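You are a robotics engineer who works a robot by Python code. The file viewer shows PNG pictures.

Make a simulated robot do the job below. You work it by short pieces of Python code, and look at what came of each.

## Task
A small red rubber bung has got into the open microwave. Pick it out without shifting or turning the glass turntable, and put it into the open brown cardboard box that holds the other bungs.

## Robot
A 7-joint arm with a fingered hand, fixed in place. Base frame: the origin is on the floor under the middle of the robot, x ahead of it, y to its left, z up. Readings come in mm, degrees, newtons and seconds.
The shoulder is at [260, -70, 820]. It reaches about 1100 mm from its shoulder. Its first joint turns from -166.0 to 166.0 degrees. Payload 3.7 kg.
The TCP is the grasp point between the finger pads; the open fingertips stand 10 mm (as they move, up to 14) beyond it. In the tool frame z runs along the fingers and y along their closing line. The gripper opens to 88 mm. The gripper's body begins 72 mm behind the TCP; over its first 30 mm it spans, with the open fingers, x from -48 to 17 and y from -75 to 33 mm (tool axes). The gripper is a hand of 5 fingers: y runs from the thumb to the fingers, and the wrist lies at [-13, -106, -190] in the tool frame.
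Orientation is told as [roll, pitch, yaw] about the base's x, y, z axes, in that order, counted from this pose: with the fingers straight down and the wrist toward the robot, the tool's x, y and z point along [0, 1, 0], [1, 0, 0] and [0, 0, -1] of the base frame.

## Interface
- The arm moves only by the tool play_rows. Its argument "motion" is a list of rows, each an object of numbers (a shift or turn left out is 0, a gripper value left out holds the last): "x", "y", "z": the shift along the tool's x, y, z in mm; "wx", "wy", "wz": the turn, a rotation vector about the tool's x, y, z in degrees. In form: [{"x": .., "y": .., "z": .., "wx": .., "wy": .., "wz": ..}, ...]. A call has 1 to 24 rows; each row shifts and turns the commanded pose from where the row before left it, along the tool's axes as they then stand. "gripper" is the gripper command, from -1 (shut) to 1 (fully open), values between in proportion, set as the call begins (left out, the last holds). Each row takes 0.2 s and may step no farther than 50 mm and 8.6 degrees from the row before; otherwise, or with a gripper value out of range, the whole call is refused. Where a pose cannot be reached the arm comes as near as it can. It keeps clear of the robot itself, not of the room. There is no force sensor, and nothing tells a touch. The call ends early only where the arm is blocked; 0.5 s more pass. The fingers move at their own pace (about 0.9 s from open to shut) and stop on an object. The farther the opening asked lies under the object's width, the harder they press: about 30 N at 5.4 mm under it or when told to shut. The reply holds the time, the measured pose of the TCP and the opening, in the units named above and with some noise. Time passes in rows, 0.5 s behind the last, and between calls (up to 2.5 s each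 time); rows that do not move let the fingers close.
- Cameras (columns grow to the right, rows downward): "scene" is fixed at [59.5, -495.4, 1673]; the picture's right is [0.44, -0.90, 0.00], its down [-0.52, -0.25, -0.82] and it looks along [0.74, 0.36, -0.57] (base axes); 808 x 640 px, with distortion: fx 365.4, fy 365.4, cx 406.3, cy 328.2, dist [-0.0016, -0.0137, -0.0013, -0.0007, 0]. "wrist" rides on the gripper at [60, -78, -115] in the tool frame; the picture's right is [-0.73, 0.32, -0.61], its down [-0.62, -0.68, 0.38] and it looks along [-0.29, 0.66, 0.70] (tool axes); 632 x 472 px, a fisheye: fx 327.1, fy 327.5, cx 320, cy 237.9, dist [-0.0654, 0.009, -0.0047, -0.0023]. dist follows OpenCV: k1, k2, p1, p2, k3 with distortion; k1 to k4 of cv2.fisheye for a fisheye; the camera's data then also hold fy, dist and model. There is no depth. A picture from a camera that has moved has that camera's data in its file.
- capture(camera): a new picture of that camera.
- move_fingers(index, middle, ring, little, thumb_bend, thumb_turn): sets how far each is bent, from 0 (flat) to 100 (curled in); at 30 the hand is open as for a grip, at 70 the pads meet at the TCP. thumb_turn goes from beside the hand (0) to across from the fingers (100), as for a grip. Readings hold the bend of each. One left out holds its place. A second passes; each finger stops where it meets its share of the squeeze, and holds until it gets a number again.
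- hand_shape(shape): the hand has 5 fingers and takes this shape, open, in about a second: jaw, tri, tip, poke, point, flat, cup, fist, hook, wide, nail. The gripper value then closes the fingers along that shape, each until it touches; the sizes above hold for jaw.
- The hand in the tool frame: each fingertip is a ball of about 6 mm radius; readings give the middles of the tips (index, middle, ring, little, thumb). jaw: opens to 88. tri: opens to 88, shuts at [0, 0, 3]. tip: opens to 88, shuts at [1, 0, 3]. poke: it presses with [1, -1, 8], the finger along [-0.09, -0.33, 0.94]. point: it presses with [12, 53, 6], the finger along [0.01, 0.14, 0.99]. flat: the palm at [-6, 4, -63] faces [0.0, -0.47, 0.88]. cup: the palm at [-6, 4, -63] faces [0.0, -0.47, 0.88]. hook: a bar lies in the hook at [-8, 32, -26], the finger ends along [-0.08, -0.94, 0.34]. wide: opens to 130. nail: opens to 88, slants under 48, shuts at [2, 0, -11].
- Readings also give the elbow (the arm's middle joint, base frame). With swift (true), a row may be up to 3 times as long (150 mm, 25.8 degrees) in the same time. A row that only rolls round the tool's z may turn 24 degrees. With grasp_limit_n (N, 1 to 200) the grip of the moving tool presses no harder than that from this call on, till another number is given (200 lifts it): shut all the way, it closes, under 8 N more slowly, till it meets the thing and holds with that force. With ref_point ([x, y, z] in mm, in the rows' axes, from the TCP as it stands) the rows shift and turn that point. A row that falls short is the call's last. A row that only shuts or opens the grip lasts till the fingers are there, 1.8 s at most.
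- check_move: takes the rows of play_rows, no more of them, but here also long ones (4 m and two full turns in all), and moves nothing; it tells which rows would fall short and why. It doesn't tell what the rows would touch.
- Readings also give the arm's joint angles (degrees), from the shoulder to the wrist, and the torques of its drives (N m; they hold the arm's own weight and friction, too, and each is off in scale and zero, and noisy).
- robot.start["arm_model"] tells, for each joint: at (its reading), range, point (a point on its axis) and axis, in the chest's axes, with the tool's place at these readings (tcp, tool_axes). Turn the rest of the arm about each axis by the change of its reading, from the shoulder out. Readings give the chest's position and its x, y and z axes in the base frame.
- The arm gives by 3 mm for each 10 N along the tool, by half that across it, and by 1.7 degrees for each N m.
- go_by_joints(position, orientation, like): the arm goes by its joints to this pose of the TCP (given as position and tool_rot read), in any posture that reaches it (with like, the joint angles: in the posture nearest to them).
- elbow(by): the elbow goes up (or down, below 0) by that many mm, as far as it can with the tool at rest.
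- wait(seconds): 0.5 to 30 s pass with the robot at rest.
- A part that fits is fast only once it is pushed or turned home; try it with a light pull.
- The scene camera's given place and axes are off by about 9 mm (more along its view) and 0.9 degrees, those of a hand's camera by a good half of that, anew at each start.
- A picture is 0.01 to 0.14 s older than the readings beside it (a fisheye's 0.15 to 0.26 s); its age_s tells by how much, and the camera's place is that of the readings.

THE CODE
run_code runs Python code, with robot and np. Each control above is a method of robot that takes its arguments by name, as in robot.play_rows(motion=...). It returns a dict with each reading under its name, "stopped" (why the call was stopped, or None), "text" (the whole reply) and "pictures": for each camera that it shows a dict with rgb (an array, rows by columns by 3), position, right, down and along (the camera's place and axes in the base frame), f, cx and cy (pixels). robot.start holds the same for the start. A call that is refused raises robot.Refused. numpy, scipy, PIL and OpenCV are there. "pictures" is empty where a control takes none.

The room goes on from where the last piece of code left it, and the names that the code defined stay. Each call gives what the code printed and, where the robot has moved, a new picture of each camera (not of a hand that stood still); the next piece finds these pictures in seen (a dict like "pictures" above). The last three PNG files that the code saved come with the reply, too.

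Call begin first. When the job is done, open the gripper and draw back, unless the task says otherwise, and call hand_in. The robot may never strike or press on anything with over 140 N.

Request:
begin()

```text
The code runs in /workdir/runs/start0.
time_s: 0.0
position: [457.1, -137.1, 1422.7]
tool_rot: [0.0, -0.1, 0.1]
grip_width: 87.8
shape: jaw
bend: [30.0, 30.0, 30.0, 30.0, 30.0, 97.0]
fingertips: [[5.1, 49.1, 1.3], [-8.7, 49.3, 2.5], [-22.3, 49.6, 0.2], [-36.7, 47.9, -15.7], [0.1, -50.1, 1.0]]
joint angles: [-0.8, -21.5, -12.0, 61.0, 2.8, 103.7, -10.3]
joint torques: [0.52, 2.78, 0.53, -5.19, 0.13, -0.59, 0.02]
elbow: [127.9, -85.6, 1267.4]
chest position: [260.1, -0.3, 819.7]
chest axes: [[1.0, 0.0002, -0.0006], [-0.0002, 1.0, 0.0004], [0.0006, -0.0004, 1.0]]
at 0 s; pictures: scene, wrist
```

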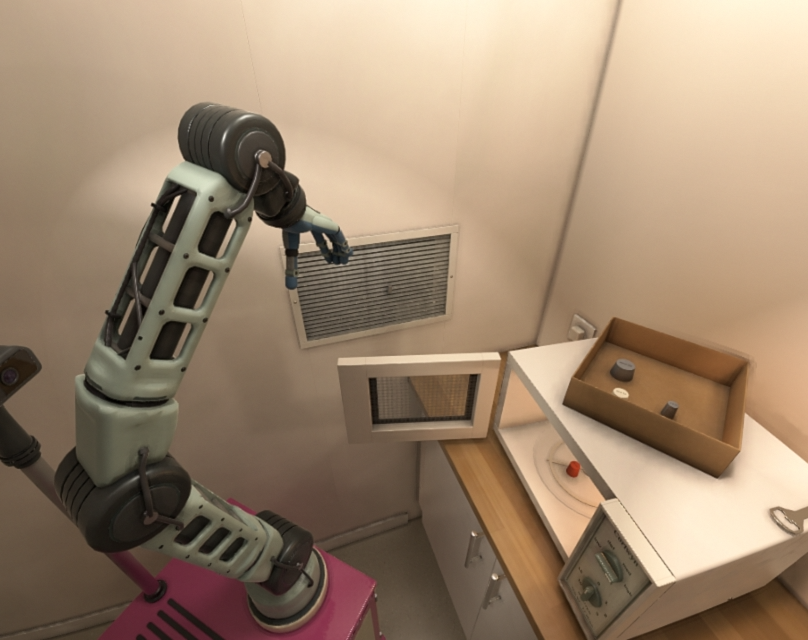

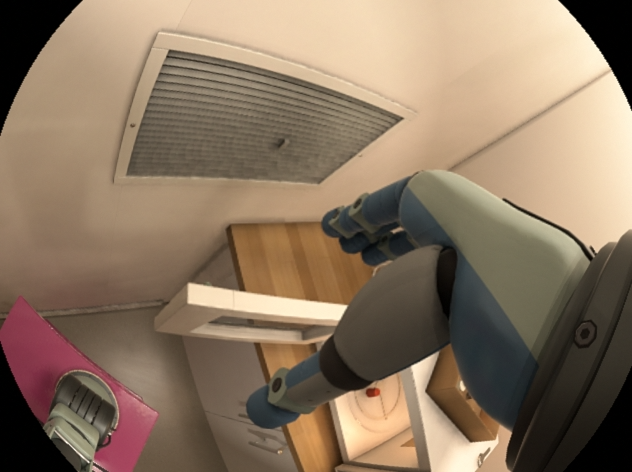

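```python
import numpy as np, cv2, json
from PIL import Image
s=robot.start
for k,v in s.items():
    if k!='pictures': print(k, v)
for c,p in s['pictures'].items():
    print(c,{k:v for k,v in p.items() if k!='rgb'})
sc=s['pictures']['scene']['rgb']
Image.fromarray(sc[300:640,420:808]).resize((1164,1020),Image.LANCZOS).save('a.png')
w=s['pictures']['wrist']['rgb']
Image.fromarray(w).resize((1264,944),Image.LANCZOS).save('b.png')
```

```text
stopped None
text time_s: 0.0
position: [457.1, -137.1, 1422.7]
tool_rot: [0.0, -0.1, 0.1]
grip_width: 87.8
shape: jaw
bend: [30.0, 30.0, 30.0, 30.0, 30.0, 97.0]
fingertips: [[5.1, 49.1, 1.3], [-8.7, 49.3, 2.5], [-22.3, 49.6, 0.2], [-36.7, 47.9, -15.7], [0.1, -50.1, 1.0]]
joint angles: [-0.8, -21.5, -12.0, 61.0, 2.8, 103.7, -10.3]
joint torques: [0.52, 2.78, 0.53, -5.19, 0.13, -0.59, 0.02]
elbow: [127.9, -85.6, 1267.4]
chest position: [260.1, -0.3, 819.7]
chest axes: [[1.0, 0.0002, -0.0006], [-0.0002, 1.0, 0.0004], [0.0006, -0.0004, 1.0]]
time_s 0.0
position [457.1, -137.1, 1422.7]
tool_rot [0.0, -0.1, 0.1]
grip_width 87.8
shape jaw
bend [30.0, 30.0, 30.0, 30.0, 30.0, 97.0]
fingertips [[5.1, 49.1, 1.3], [-8.7, 49.3, 2.5], [-22.3, 49.6, 0.2], [-36.7, 47.9, -15.7], [0.1, -50.1, 1.0]]
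joint angles [-0.8, -21.5, -12.0, 61.0, 2.8, 103.7, -10.3]
joint torques [0.52, 2.78, 0.53, -5.19, 0.13, -0.59, 0.02]
elbow [127.9, -85.6, 1267.4]
chest position [260.1, -0.3, 819.7]
chest axes [[1.0, 0.0002, -0.0006], [-0.0002, 1.0, 0.0004], [0.0006, -0.0004, 1.0]]
arm_model {'at': [-0.79, -21.55, -12.02, 60.96, 2.82, 103.72, -10.32], 'range': [[-164.0, 164.0], [-84.0, 118.0], [-147.0, 147.0], [2.0, 147.0], [-164.0, 164.0], [-115.0, 115.0], [-172.0, 172.0]], 'point': [[-0.4, -69.7, -159.5], [-0.5, -69.7, 0.5], [-52.0, -70.3, 130.6], [-133.9, -80.0, 449.3], [-84.0, -99.2, 577.4], [90.1, -147.9, 792.8], [132.4, -147.9, 737.0]], 'axis': [[0.0006, -0.0004, -1.0], [-0.0138, 0.9999, -0.0004], [-0.3679, -0.0047, 0.9299], [0.1802, 0.9807, 0.0762], [0.619, -0.1733, 0.766], [0.1423, 0.984, 0.1076], [0.6035, -0.0001, -0.7973]], 'slides': [False, False, False, False, False, False, False], 'tcp': [196.4, -135.3, 603.2], 'tool_axes': [[-0.0006, 1.0, -0.0006], [1.0, 0.0006, 0.0021], [0.0021, -0.0006, -1.0]]}
scene {'position': array([  59.5, -495.4, 1673. ]), 'right': array([ 0.439 , -0.8985,  0.    ]), 'down': array([-0.5152, -0.2517, -0.8193]), 'along': array([ 0.7361,  0.3596, -0.5734]), 'f': 365.4, 'cx': 406.3, 'cy': 328.2, 'fy': 365.4, 'dist': array([-0.0016, -0.0137, -0.0013, -0.0007,  0.    ]), 'model': 'radial', 'age_s': 0.071}
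wrist {'position': array([ 379.4,  -77.5, 1537.7]), 'right': array([ 0.3241, -0.7262,  0.6063]), 'down': array([-0.6803, -0.6243, -0.384 ]), 'along': array([ 0.6573, -0.288 , -0.6963]), 'f': 327.1, 'cx': 320.0, 'cy': 237.9, 'fy': 327.5, 'dist': array([-0.0654,  0.009 , -0.0047, -0.0023]), 'model': 'fisheye', 'age_s': 0.183}
at 0 s; pictures: a.png, b.png
```

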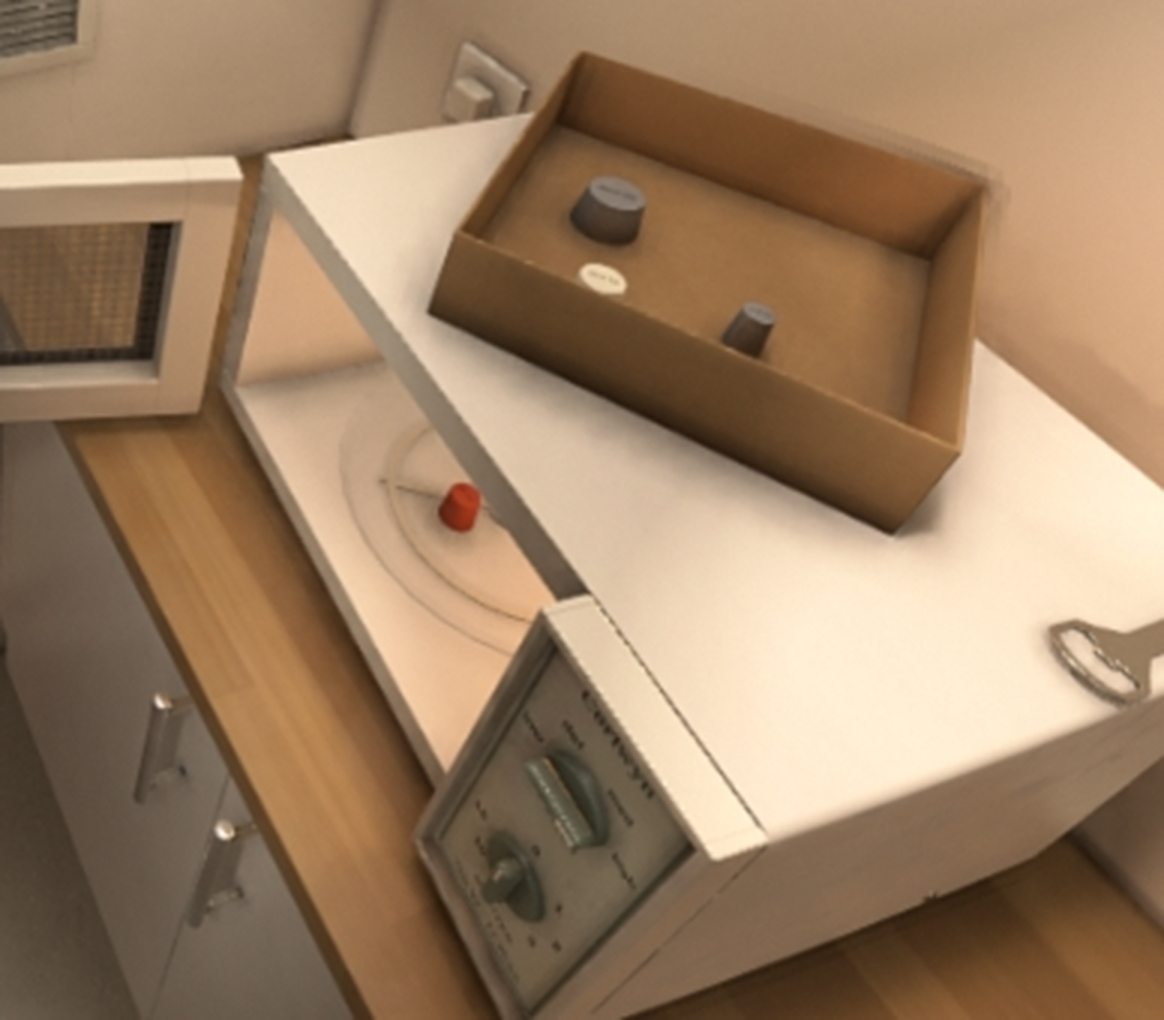

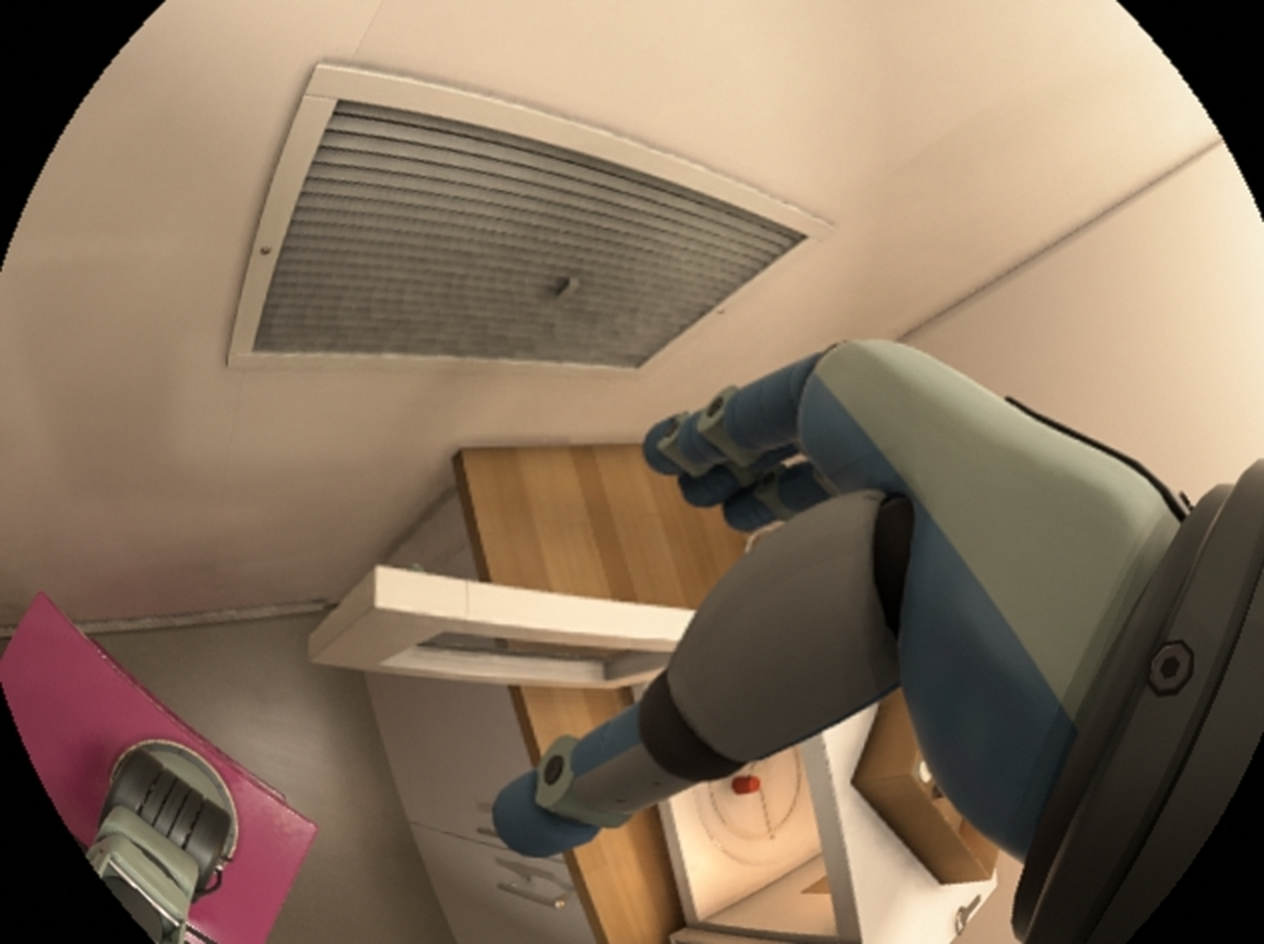

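```python
from scipy.spatial.transform import Rotation as Rot
np.set_printoptions(precision=1,suppress=True,linewidth=150)
def KD(p):
    return np.array([[p['f'],0,p['cx']],[0,p['fy'],p['cy']],[0,0,1.]]),np.array(p['dist'],float)
def camR(p): return np.array([p['right'],p['down'],p['along']]).T
def ray(p,u,v):
    K,D=KD(p)
    if p['model']=='fisheye':
        x=(u-p['cx'])/p['f'];y=(v-p['cy'])/p['fy'];rd=np.hypot(x,y);t=rd
        for i in range(30):
            f=t*(1+D[0]*t**2+D[1]*t**4+D[2]*t**6+D[3]*t**8)-rd
            df=1+3*D[0]*t**2+5*D[1]*t**4+7*D[2]*t**6+9*D[3]*t**8
            t-=f/df
        d=np.array([np.sin(t)*x/rd,np.sin(t)*y/rd,np.cos(t)])
    else:
        q=cv2.undistortPoints(np.array([[[u,v]]],float),K,D)[0,0]
        d=np.array([q[0],q[1],1.]);d/=np.linalg.norm(d)
    return np.array(p['position'],float),camR(p)@d
def proj(p,X):
    X=np.atleast_2d(X).astype(float);c=(X-p['position'])@camR(p)
    K,D=KD(p)
    if p['model']=='fisheye':
        r=np.hypot(c[:,0],c[:,1]);t=np.arctan2(r,c[:,2])
        td=t*(1+D[0]*t**2+D[1]*t**4+D[2]*t**6+D[3]*t**8)
        return np.c_[p['cx']+p['f']*td*c[:,0]/r,p['cy']+p['fy']*td*c[:,1]/r]
    return cv2.projectPoints(c,np.zeros(3),np.zeros(3),K,D)[0][:,0]
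def tri(rs):
    A=np.zeros((3,3));b=np.zeros(3)
    for o,d in rs:
        M=np.eye(3)-np.outer(d,d);A+=M;b+=M@o
    X=np.linalg.solve(A,b)
    return X,[round(float(np.linalg.norm(np.cross(X-o,d))),1) for o,d in rs]
def onz(p,u,v,z):
    o,d=ray(p,u,v);return o+d*(z-o[2])/d[2]
def crop(p,x0,y0,x1,y1,k,fn,pts=None,grid=20):
    im=np.array(Image.fromarray(p['rgb'][y0:y1,x0:x1]).resize(((x1-x0)*k,(y1-y0)*k),Image.BICUBIC)).copy()
    if grid:
        for x in range((x0//grid+1)*grid,x1,grid):
            X=int((x-x0+.5)*k);cv2.line(im,(X,0),(X,8),(0,0,255),1);cv2.putText(im,str(x),(X-12,20),0,.4,(0,0,255),1)
        for y in range((y0//grid+1)*grid,y1,grid):
            Y=int((y-y0+.5)*k);cv2.line(im,(0,Y),(8,Y),(0,0,255),1);cv2.putText(im,str(y),(10,Y+4),0,.4,(0,0,255),1)
    if pts is not None:
        for u,v in pts: cv2.circle(im,(int((u-x0+.5)*k),int((v-y0+.5)*k)),3,(0,255,0),1)
    Image.fromarray(im).save(fn)
S0=s['pictures']['scene'];W0=s['pictures']['wrist']
def red(p):
    im=p['rgb'].astype(int)
    m=(im[...,0]>110)&(im[...,0]>2.3*im[...,1])&(im[...,0]>3*im[...,2])&(im[...,1]>=im[...,2]-3)
    n,l,st,ce=cv2.connectedComponentsWithStats(m.astype(np.uint8))
    o=np.argsort(-st[1:,4])[:3]+1
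    return [(ce[i],st[i]) for i in o]
print(red(S0));print(red(W0))
def sc(x,y): return (420+(x+.5)/3-.5,300+(y+.5)/3-.5)
def wc(x,y): return ((x+.5)/2-.5,(y+.5)/2-.5)
print('bung',tri([ray(S0,*sc(460,507)),ray(W0,*wc(745,785))]))
print('door top outer',tri([ray(S0,338,358),ray(W0,*wc(378,567))]))
print('box near right bottom',tri([ray(S0,*sc(893,533)),ray(W0,*wc(945,883))]))
print('box near left bottom',tri([ray(S0,*sc(430,313)),ray(W0,*wc(853,782))]))
```

```text
[(array([573.9, 468.6]), array([570, 462,   9,  15, 108], dtype=int32))]
[(array([374.4, 392.4]), array([370, 389,   9,   7,  42], dtype=int32))]
bung (array([ 637.4, -611.8,  973.1]), [2.2, 2.2])
door top outer (array([ 529. , -102.9, 1178.4]), [3.0, 3.0])
box near right bottom (array([ 538.5, -772.8, 1188. ]), [0.4, 0.4])
box near left bottom (array([ 595.5, -547.1, 1184.4]), [0.6, 0.6])
at 0 s; pictures: none, as the robot has not moved
```

```python
for n,(x,y) in dict(topFL=(268,155),topFR_cav=(590,595),topFR=(765,845),panelFR=(712,858),panelFL=(545,610),back1=(530,114),back2=(978,342),side=(1164,690),doorhinge1=(237,156),doorhinge2=(243,178)).items():
    print(n,onz(S0,*sc(x,y),1186))
for n,(x,y) in dict(door1=(338,358),door2=(338,365)).items(): print(n,onz(S0,x,y,1186))
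for z in (920,940,955):
  print(z)
  for n,(x,y) in dict(botFL=(222,385),floorFL=(238,388),floorFR=(447,775),bot2=(432,790),panelbot=(416,840),counter1=(55,423),counter2=(357,1019),backr=(1070,835)).items():
    print(' ',n,onz(S0,*sc(x,y),z))
crop(S0,480,330,680,640,4,'a.png')
crop(W0,280,320,520,472,5,'b.png')
```

```text
topFL [ 703.4 -424.7 1186. ]
topFR_cav [ 440.4 -637.3 1186. ]
topFR [ 355.2 -703.4 1186. ]
panelFR [ 341.3 -683.9 1186. ]
panelFL [ 423.4 -618.5 1186. ]
back1 [ 838.3 -590.  1186. ]
back2 [ 710.1 -843.  1186. ]
side [ 497.8 -876.1 1186. ]
doorhinge1 [ 692.6 -405.1 1186. ]
doorhinge2 [ 670.4 -415.  1186. ]
door1 [ 525.  -109.8 1186. ]
door2 [ 506.5 -122.6 1186. ]
920
  botFL [ 720.6 -424.2  920. ]
  floorFL [ 723.4 -437.4  920. ]
  floorFR [ 476.7 -635.3  920. ]
  bot2 [ 463.4 -627.8  920. ]
  panelbot [ 429.8 -622.7  920. ]
  counter1 [ 620.5 -309.5  920. ]
  counter2 [ 324.8 -606.5  920. ]
  backr [ 599.5 -996.5  920. ]
940
  botFL [ 703. -426.  940.]
  floorFL [ 705.7 -438.9  940. ]
  floorFR [ 465.6 -631.6  940. ]
  bot2 [ 452.7 -624.3  940. ]
  panelbot [ 420.  -619.3  940. ]
  counter1 [ 605.6 -314.5  940. ]
  counter2 [ 317.8 -603.5  940. ]
  backr [ 585.1 -983.2  940. ]
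955
  botFL [ 689.8 -427.5  955. ]
  floorFL [ 692.5 -440.1  955. ]
  floorFR [ 457.3 -628.8  955. ]
  bot2 [ 444.6 -621.7  955. ]
  panelbot [ 412.6 -616.8  955. ]
  counter1 [ 594.5 -318.2  955. ]
  counter2 [ 312.5 -601.3  955. ]
  backr [ 574.4 -973.2  955. ]
at 0 s; pictures: a.png, b.png
```

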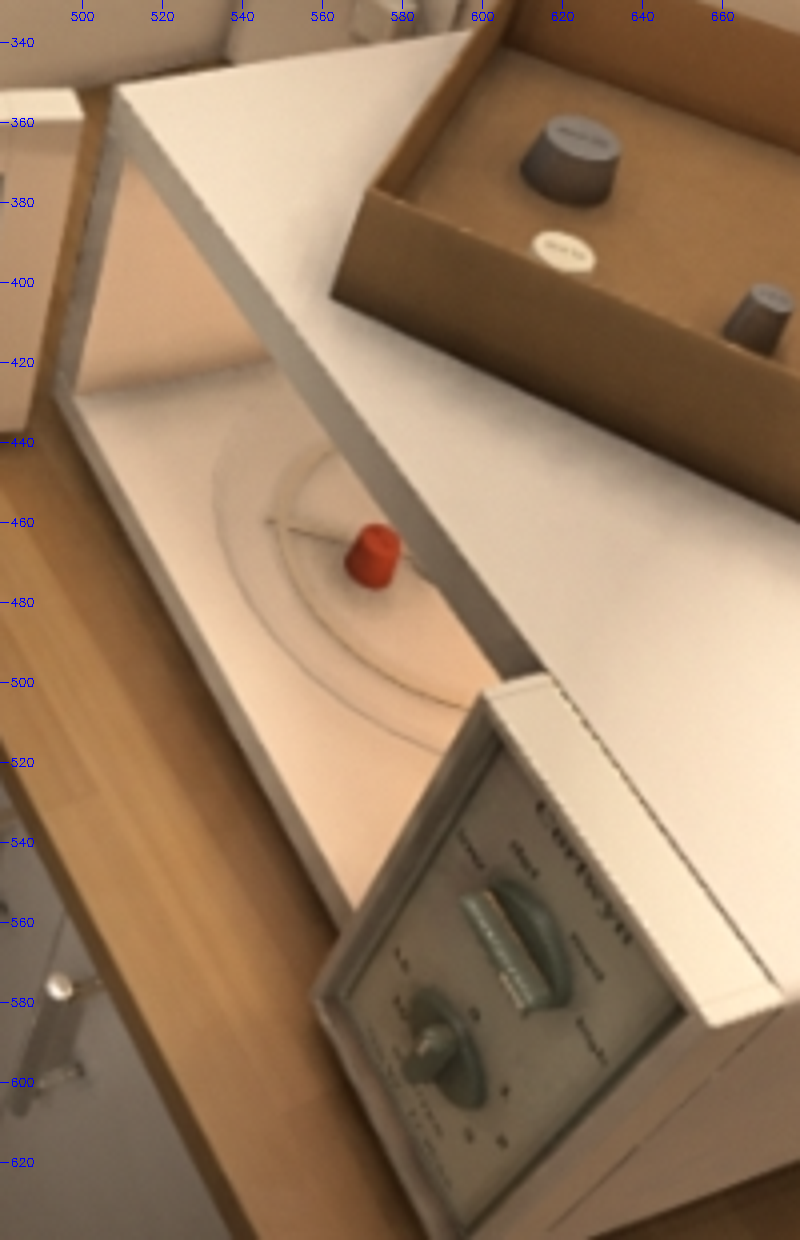

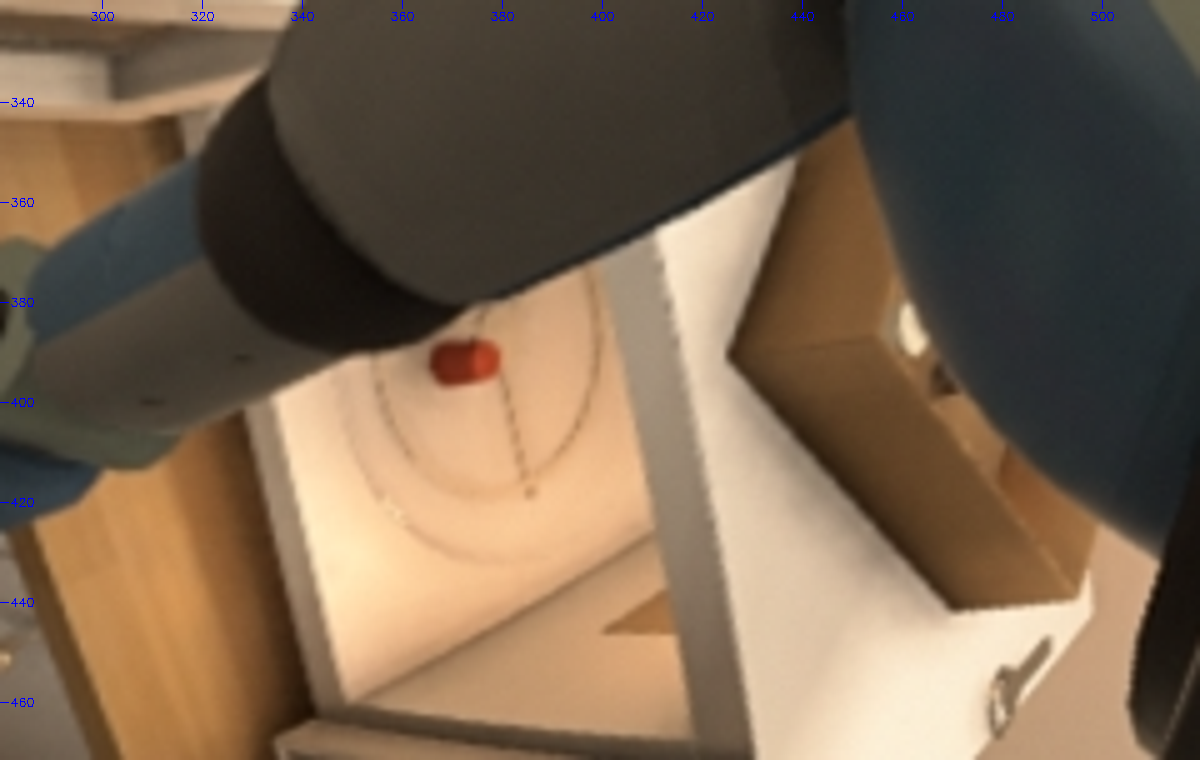

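```python
R0=np.array([[0,1,0],[1,0,0],[0,0,-1.]]).T
def Rof(rpy): return Rot.from_euler('xyz',rpy,degrees=True).as_matrix()@R0
def rpyof(R): return Rot.from_matrix(R@R0.T).as_euler('xyz',degrees=True)
last=s
def show(r):
    global last
    last=r
    print('t',r['time_s'],'pos',r['position'],'rot',r['tool_rot'],'w',r['grip_width'],'stop',r['stopped'])
    print('  q',r['joint angles'],'elbow',r['elbow'],'tau',r['joint torques'])
    print('  bend',r['bend'],'tips',r['fingertips'])
    return r
r=show(robot.hand_shape(shape='tip'))
a=robot.capture(camera='wrist')['pictures']['wrist'];b=robot.capture(camera='scene')['pictures']['scene']
r=show(robot.play_rows(motion=[{}],gripper=0.0))
print(r['pictures'].keys())
a2=robot.capture(camera='wrist')['pictures']['wrist'];b2=robot.capture(camera='scene')['pictures']['scene']
Image.fromarray(np.hstack([a['rgb'],a2['rgb']])).save('a.png')
Image.fromarray(np.hstack([b['rgb'][90:310,160:380],b2['rgb'][90:310,160:380]])).resize((1320,660),Image.BICUBIC).save('b.png')
```

```text
t 0.9 pos [456.7, -137.4, 1423.0] rot [0.0, 0.0, 0.1] w 88.0 stop None
  q [-0.8, -21.5, -12.1, 60.8, 2.8, 103.8, -10.3] elbow [127.9, -85.6, 1267.4] tau [0.41, 2.87, 0.76, -5.19, 0.14, -0.55, 0.01]
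  bend [31.0, 90.0, 92.0, 93.0, 33.0, 97.0] tips [[0.5, 49.5, 2.1], [-7.0, -2.8, -35.8], [-21.1, -6.4, -42.0], [-30.5, -8.3, -47.0], [0.1, -50.1, 1.0]]
t 2.9 pos [456.8, -135.1, 1423.2] rot [0.0, 0.0, 0.2] w 42.1 stop None
  q [-0.8, -21.6, -12.0, 60.8, 2.8, 103.9, -10.3] elbow [126.4, -79.3, 1268.6] tau [0.81, 2.95, 0.64, -5.33, 0.03, -0.57, 0.04]
  bend [50.0, 93.0, 95.0, 96.0, 52.0, 100.0] tips [[0.3, 28.6, 3.0], [-7.0, -3.2, -40.1], [-21.3, -5.4, -46.8], [-30.7, -7.2, -51.6], [0.2, -28.6, 3.1]]
dict_keys([])
at 3 s; pictures: scene, wrist, a.png, b.png
```

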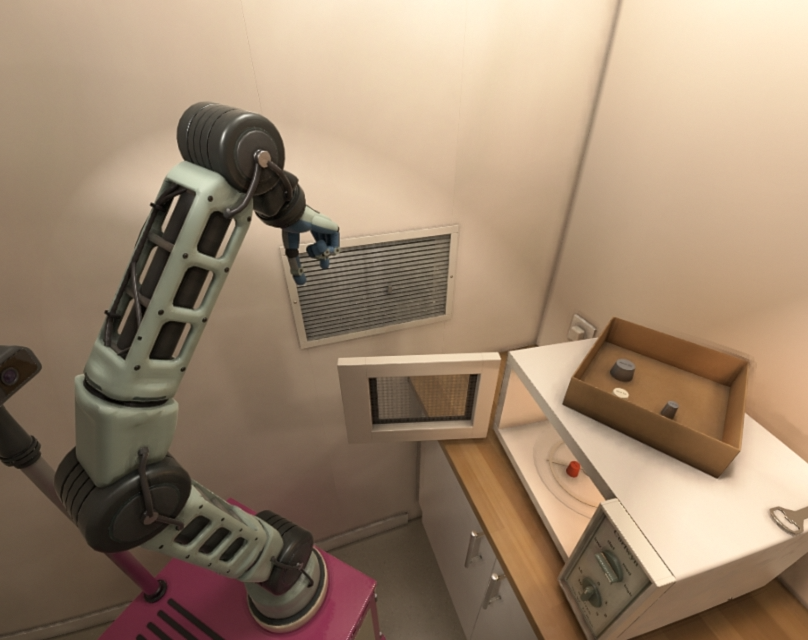

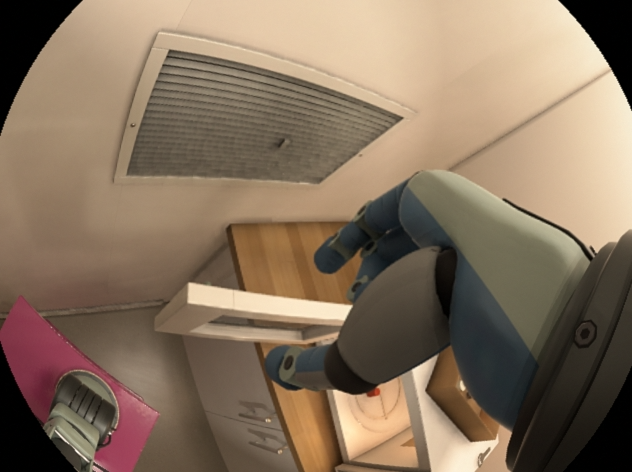

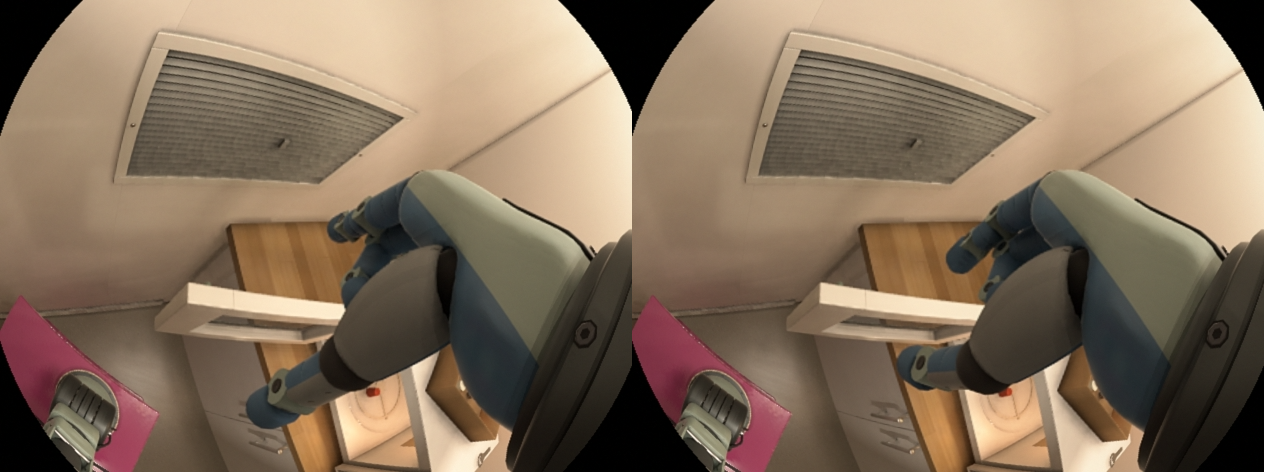

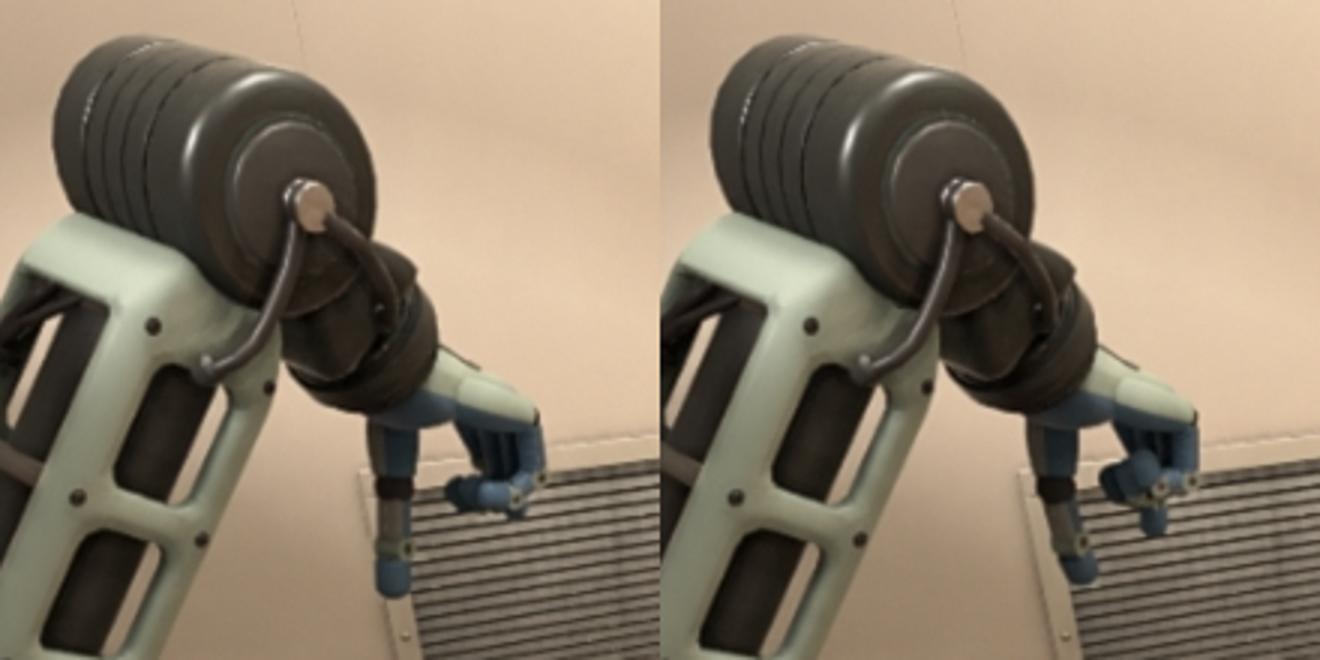

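```python
print('vent TL',tri([ray(S0,279,247),ray(W0,*wc(318,64))]))
print('vent TR',tri([ray(S0,459,225),ray(W0,*wc(833,228))]))
print('vent BL',tri([ray(S0,301,348),ray(W0,*wc(228,366))]))
print('vent BR',tri([ray(S0,450,319),ray(W0,*wc(640,375))]))
print('floorFR',onz(W0,349,460,945), 'topFR',onz(W0,430,470,1186))
am=s['arm_model'];CH=np.array([260,0,820.])
def fk(q):
    R=np.eye(3);t=np.zeros(3);pts=[];axs=[]
    for i in range(7):
        p=np.array(am['point'][i]);a=np.array(am['axis'][i]);a=a/np.linalg.norm(a)
        pts.append(R@p+t+CH);axs.append(R@a)
        Ri=Rot.from_rotvec(a*np.radians(q[i]-am['at'][i])).as_matrix()
        t=R@(p-Ri@p)+t;R=R@Ri
    return R@np.array(am['tcp'])+t+CH,R@np.array(am['tool_axes']).T,np.array(pts),np.array(axs)
WR=np.array([-13,-106,-190.]);CAM=np.array([60,-78,-115.])
def gR(th,ph,yaw):
    th,ph,yaw=np.radians([th,ph,yaw])
    u=np.array([-np.sin(ph)*np.cos(th),np.sin(th),-np.cos(ph)*np.cos(th)])
    h=-WR-(-WR@u)*u;h/=np.linalg.norm(h)
    n=np.array([np.cos(yaw),np.sin(yaw),0]);z=np.array([0,0,1.])
    return np.array([n,np.cross(z,n),z]).T@np.array([h,np.cross(u,h),u])
def rows_to(P0,Ra,P1,Rb,step=25,astep=5):
    rv=Rot.from_matrix(Ra.T@Rb).as_rotvec();d=np.array(P1,float)-P0
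    n=int(max(1,np.ceil(np.linalg.norm(d)/step),np.ceil(np.degrees(np.linalg.norm(rv))/astep)))
    rows=[]
    for i in range(n):
        Ri=Ra@Rot.from_rotvec(rv*i/n).as_matrix();t=Ri.T@d/n;w=np.degrees(rv)/n
        rows.append(dict(x=float(t[0]),y=float(t[1]),z=float(t[2]),wx=float(w[0]),wy=float(w[1]),wz=float(w[2])))
    return rows
def cur(): return np.array(last['position']),Rof(last['tool_rot'])
YAW=-51.3
N=np.array([np.cos(np.radians(YAW)),np.sin(np.radians(YAW)),0]);L=np.cross([0,0,1],N);Z=np.array([0,0,1.])
O=np.array([703.4,-424.7,0])
def mw(X): X=np.array(X)-O;return np.array([X@N,X@L,X@Z])
def wm(a,b,c): return O+a*N+b*L+c*Z
RG=gR(8,-33,YAW);print(rpyof(RG));print(np.round(RG,2).tolist())
B=np.array([637.4,-611.8,973.1]);print('bung mw',mw(B))
for n_,v in dict(wrist=WR,cam=CAM,thumb=[0,-28,3],index=[0,28,3],kn=[-48,55,-72],kn2=[20,55,-72]).items(): print(n_,mw(B+RG@np.array(v)))
P,R=cur()
P1=wm(-90,-168,1300);print(P1)
rows=rows_to(P,R,P1,RG,25,5);print(len(rows))
print(robot.check_move(motion=rows)['text'])
```

```text
vent TL (array([ 630.8,  103.8, 1350.4]), [2.2, 2.2])
vent TR (array([ 933.2, -216.8, 1357.6]), [1.0, 1.0])
vent BL (array([ 615.4,   88.7, 1078.3]), [4.3, 4.3])
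vent BR (array([ 930.6, -215. , 1074.9]), [2.2, 2.2])
floorFR [ 452.8 -634.2  945. ] topFR [ 445.8 -622.6 1186. ]
[ 33.   -8.  -93.5]
[[0.84, -0.06, 0.54], [0.02, -0.99, -0.15], [0.54, 0.14, -0.83]]
bung mw [ 104.8 -168.5  973.1]
wrist [ -65.5 -168.5 1109.1]
cam [  25.9 -113.7 1090.1]
thumb [  85.6 -148.9  966.7]
index [ 126.7 -186.1  974.5]
kn [  88.2 -260.7 1014.7]
kn2 [ 122.7 -215.  1051.3]
[ 516.  -459.5 1300. ]
20
every row is in reach
fingertips at the last pose, as now bent (base frame): [[516.0, -489.0, 1301.0], [489.0, -452.0, 1328.0], [473.0, -448.0, 1326.0], [462.0, -447.0, 1325.0], [519.0, -433.0, 1293.0]]
at 3 s; pictures: scene, wrist
```

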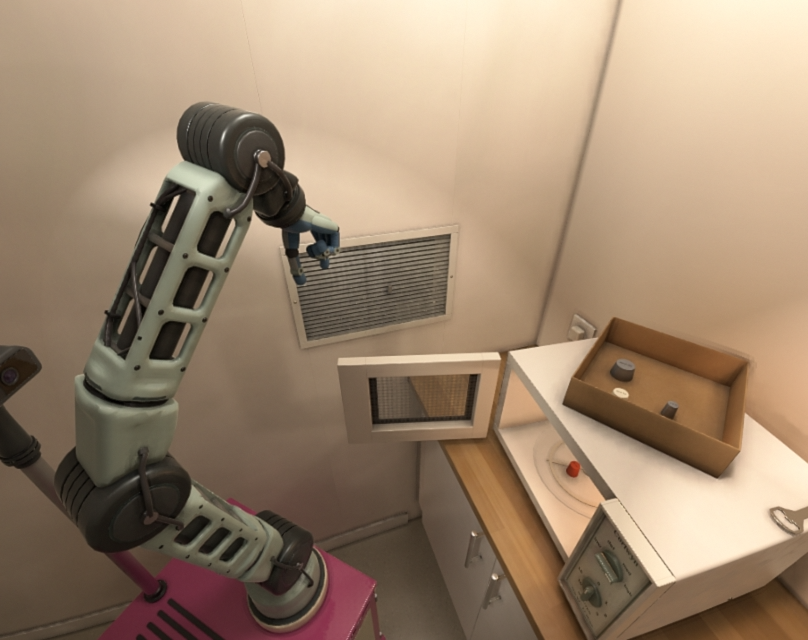

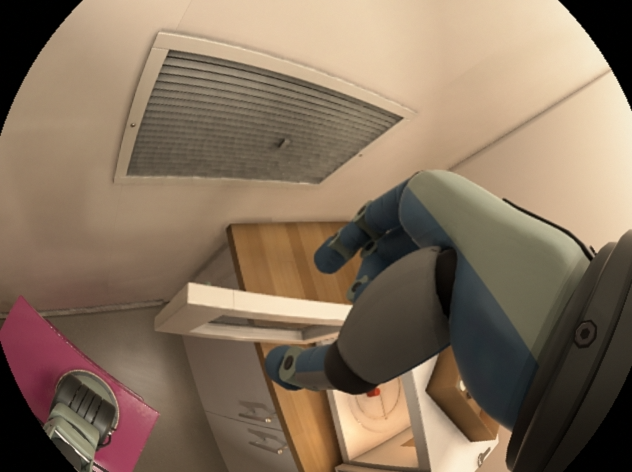

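```python
LOG=[dict(r=s,w=W0,s=S0)]
def snap():
    w=robot.capture(camera='wrist')['pictures']['wrist'];sc_=robot.capture(camera='scene')['pictures']['scene']
    LOG.append(dict(r=last,w=w,s=sc_));print('snap',len(LOG)-1);return LOG[-1]
def go(P1,R1,step=25,astep=5,**kw):
    P,R=cur();rows=rows_to(P,R,np.array(P1,float),R1,step,astep)
    for i in range(0,len(rows),24):
        r=robot.play_rows(motion=rows[i:i+24],**kw)
        if r['stopped']: break
    show(r);print('  mw',mw(r['position']),'err',np.array(r['position'])-P1,'elbow mw',mw(r['elbow']))
    return r
go(P1,RG)
show(robot.wait(seconds=0.5));snap()
```

```text
t 7.4 pos [514.9, -459.7, 1299.3] rot [33.3, -7.9, -93.7] w 42.1 stop None
  q [38.3, -16.9, -13.9, 89.9, -12.7, 52.4, 51.8] elbow [177.5, -16.4, 1276.9] tau [0.68, -4.19, 1.01, -8.86, -0.14, -0.85, 0.04]
  bend [50.0, 93.0, 95.0, 96.0, 52.0, 100.0] tips [[0.3, 28.6, 3.0], [-7.0, -3.2, -40.1], [-21.3, -5.4, -46.8], [-30.7, -7.2, -51.6], [0.2, -28.6, 3.1]]
  mw [ -90.5 -169.  1299.3] err [-1.1 -0.2 -0.7] elbow mw [-647.5 -155.1 1276.9]
t 7.9 pos [515.2, -459.4, 1299.2] rot [33.3, -8.0, -93.7] w 42.1 stop None
  q [38.3, -16.9, -13.9, 89.9, -12.7, 52.4, 51.8] elbow [177.5, -16.4, 1276.9] tau [0.21, -3.9, 0.69, -9.2, -0.07, -0.73, -0.01]
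  bend [50.0, 93.0, 95.0, 96.0, 52.0, 100.0] tips [[0.3, 28.6, 3.0], [-7.0, -3.2, -40.1], [-21.3, -5.4, -46.8], [-30.7, -7.2, -51.6], [0.2, -28.6, 3.1]]
snap 1
at 8 s; pictures: scene, wrist
```

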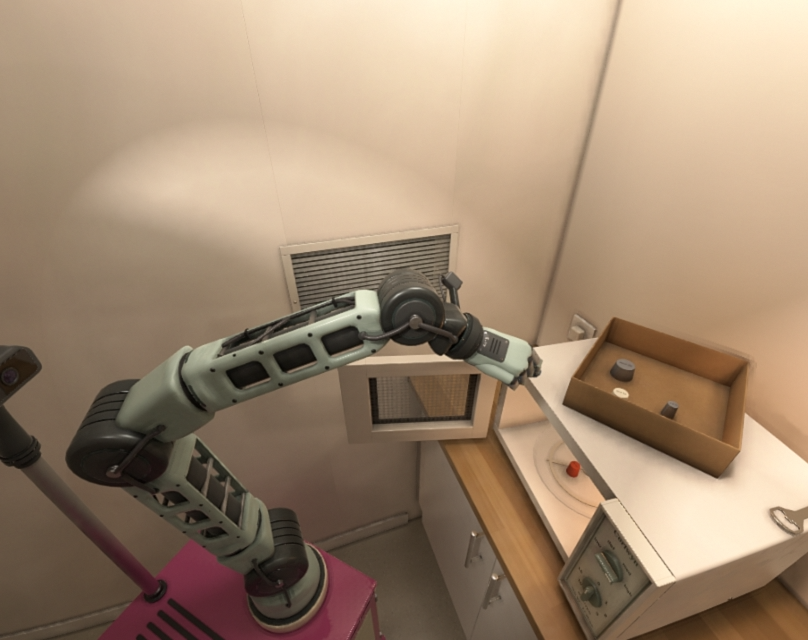

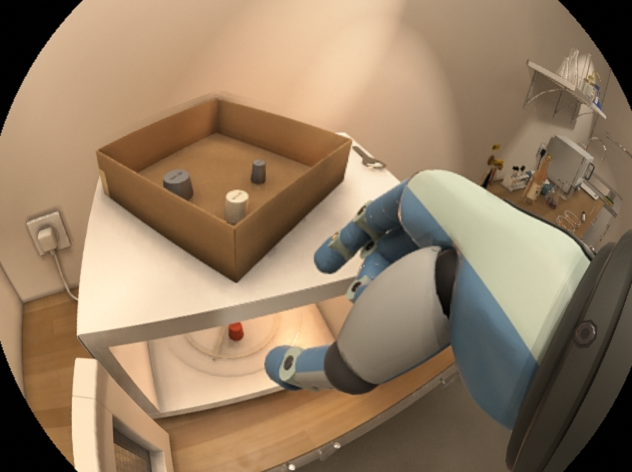

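```python
go(wm(-90,-168,1170),RG);show(robot.wait(seconds=0.5));snap()
go(wm(-90,-168,1040),RG);show(robot.wait(seconds=0.5));snap()
crop(LOG[1]['w'],60,80,400,440,3,'a.png')
crop(LOG[2]['w'],0,0,632,472,2,'b.png',grid=40)
crop(LOG[3]['w'],0,0,632,472,2,'c.png',grid=40)
```

```text
t 9.5 pos [517.0, -460.2, 1171.4] rot [32.8, -8.2, -93.6] w 42.1 stop None
  q [41.3, -20.3, -12.2, 110.7, -16.6, 35.4, 56.4] elbow [160.4, 6.0, 1271.2] tau [0.13, -2.58, 0.67, -10.23, -0.03, -0.7, -0.03]
  bend [50.0, 93.0, 95.0, 96.0, 52.0, 100.0] tips [[0.3, 28.6, 3.0], [-7.0, -3.2, -40.1], [-21.3, -5.4, -46.8], [-30.7, -7.2, -51.6], [0.2, -28.6, 3.1]]
  mw [ -88.8 -167.7 1171.4] err [ 1.  -0.7  1.4] elbow mw [-675.6 -154.5 1271.2]
t 10.0 pos [516.5, -460.3, 1171.3] rot [32.8, -8.2, -93.6] w 42.1 stop None
  q [41.3, -20.3, -12.3, 110.7, -16.6, 35.5, 56.3] elbow [160.4, 6.0, 1271.2] tau [0.52, -2.68, 0.86, -10.2, -0.09, -0.68, -0.01]
  bend [50.0, 93.0, 95.0, 96.0, 52.0, 100.0] tips [[0.3, 28.6, 3.0], [-7.0, -3.2, -40.1], [-21.3, -5.4, -46.8], [-30.7, -7.2, -51.6], [0.2, -28.6, 3.1]]
snap 2
t 11.6 pos [515.3, -459.4, 1039.4] rot [33.0, -7.6, -93.5] w 42.1 stop None
  q [46.6, -18.7, -9.9, 127.9, -20.4, 17.3, 61.7] elbow [178.4, 7.4, 1275.4] tau [-0.09, -4.0, 0.15, -10.12, 0.01, -0.64, -0.02]
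  bend [50.0, 93.0, 95.0, 96.0, 52.0, 100.0] tips [[0.3, 28.6, 3.0], [-7.0, -3.2, -40.1], [-21.3, -5.4, -46.8], [-30.7, -7.2, -51.6], [0.2, -28.6, 3.1]]
  mw [ -90.5 -168.5 1039.4] err [-0.7  0.1 -0.6] elbow mw [-665.5 -139.6 1275.4]
t 12.1 pos [515.6, -459.0, 1039.4] rot [33.0, -7.6, -93.5] w 42.1 stop None
  q [46.7, -18.8, -9.8, 127.9, -20.4, 17.3, 61.7] elbow [178.4, 7.4, 1275.4] tau [0.35, -3.92, 0.34, -9.95, -0.05, -0.65, -0.01]
  bend [50.0, 93.0, 95.0, 96.0, 52.0, 100.0] tips [[0.3, 28.6, 3.0], [-7.0, -3.2, -40.1], [-21.3, -5.4, -46.8], [-30.7, -7.2, -51.6], [0.2, -28.6, 3.1]]
snap 3
at 12 s; pictures: scene, wrist, a.png, b.png, c.png
```

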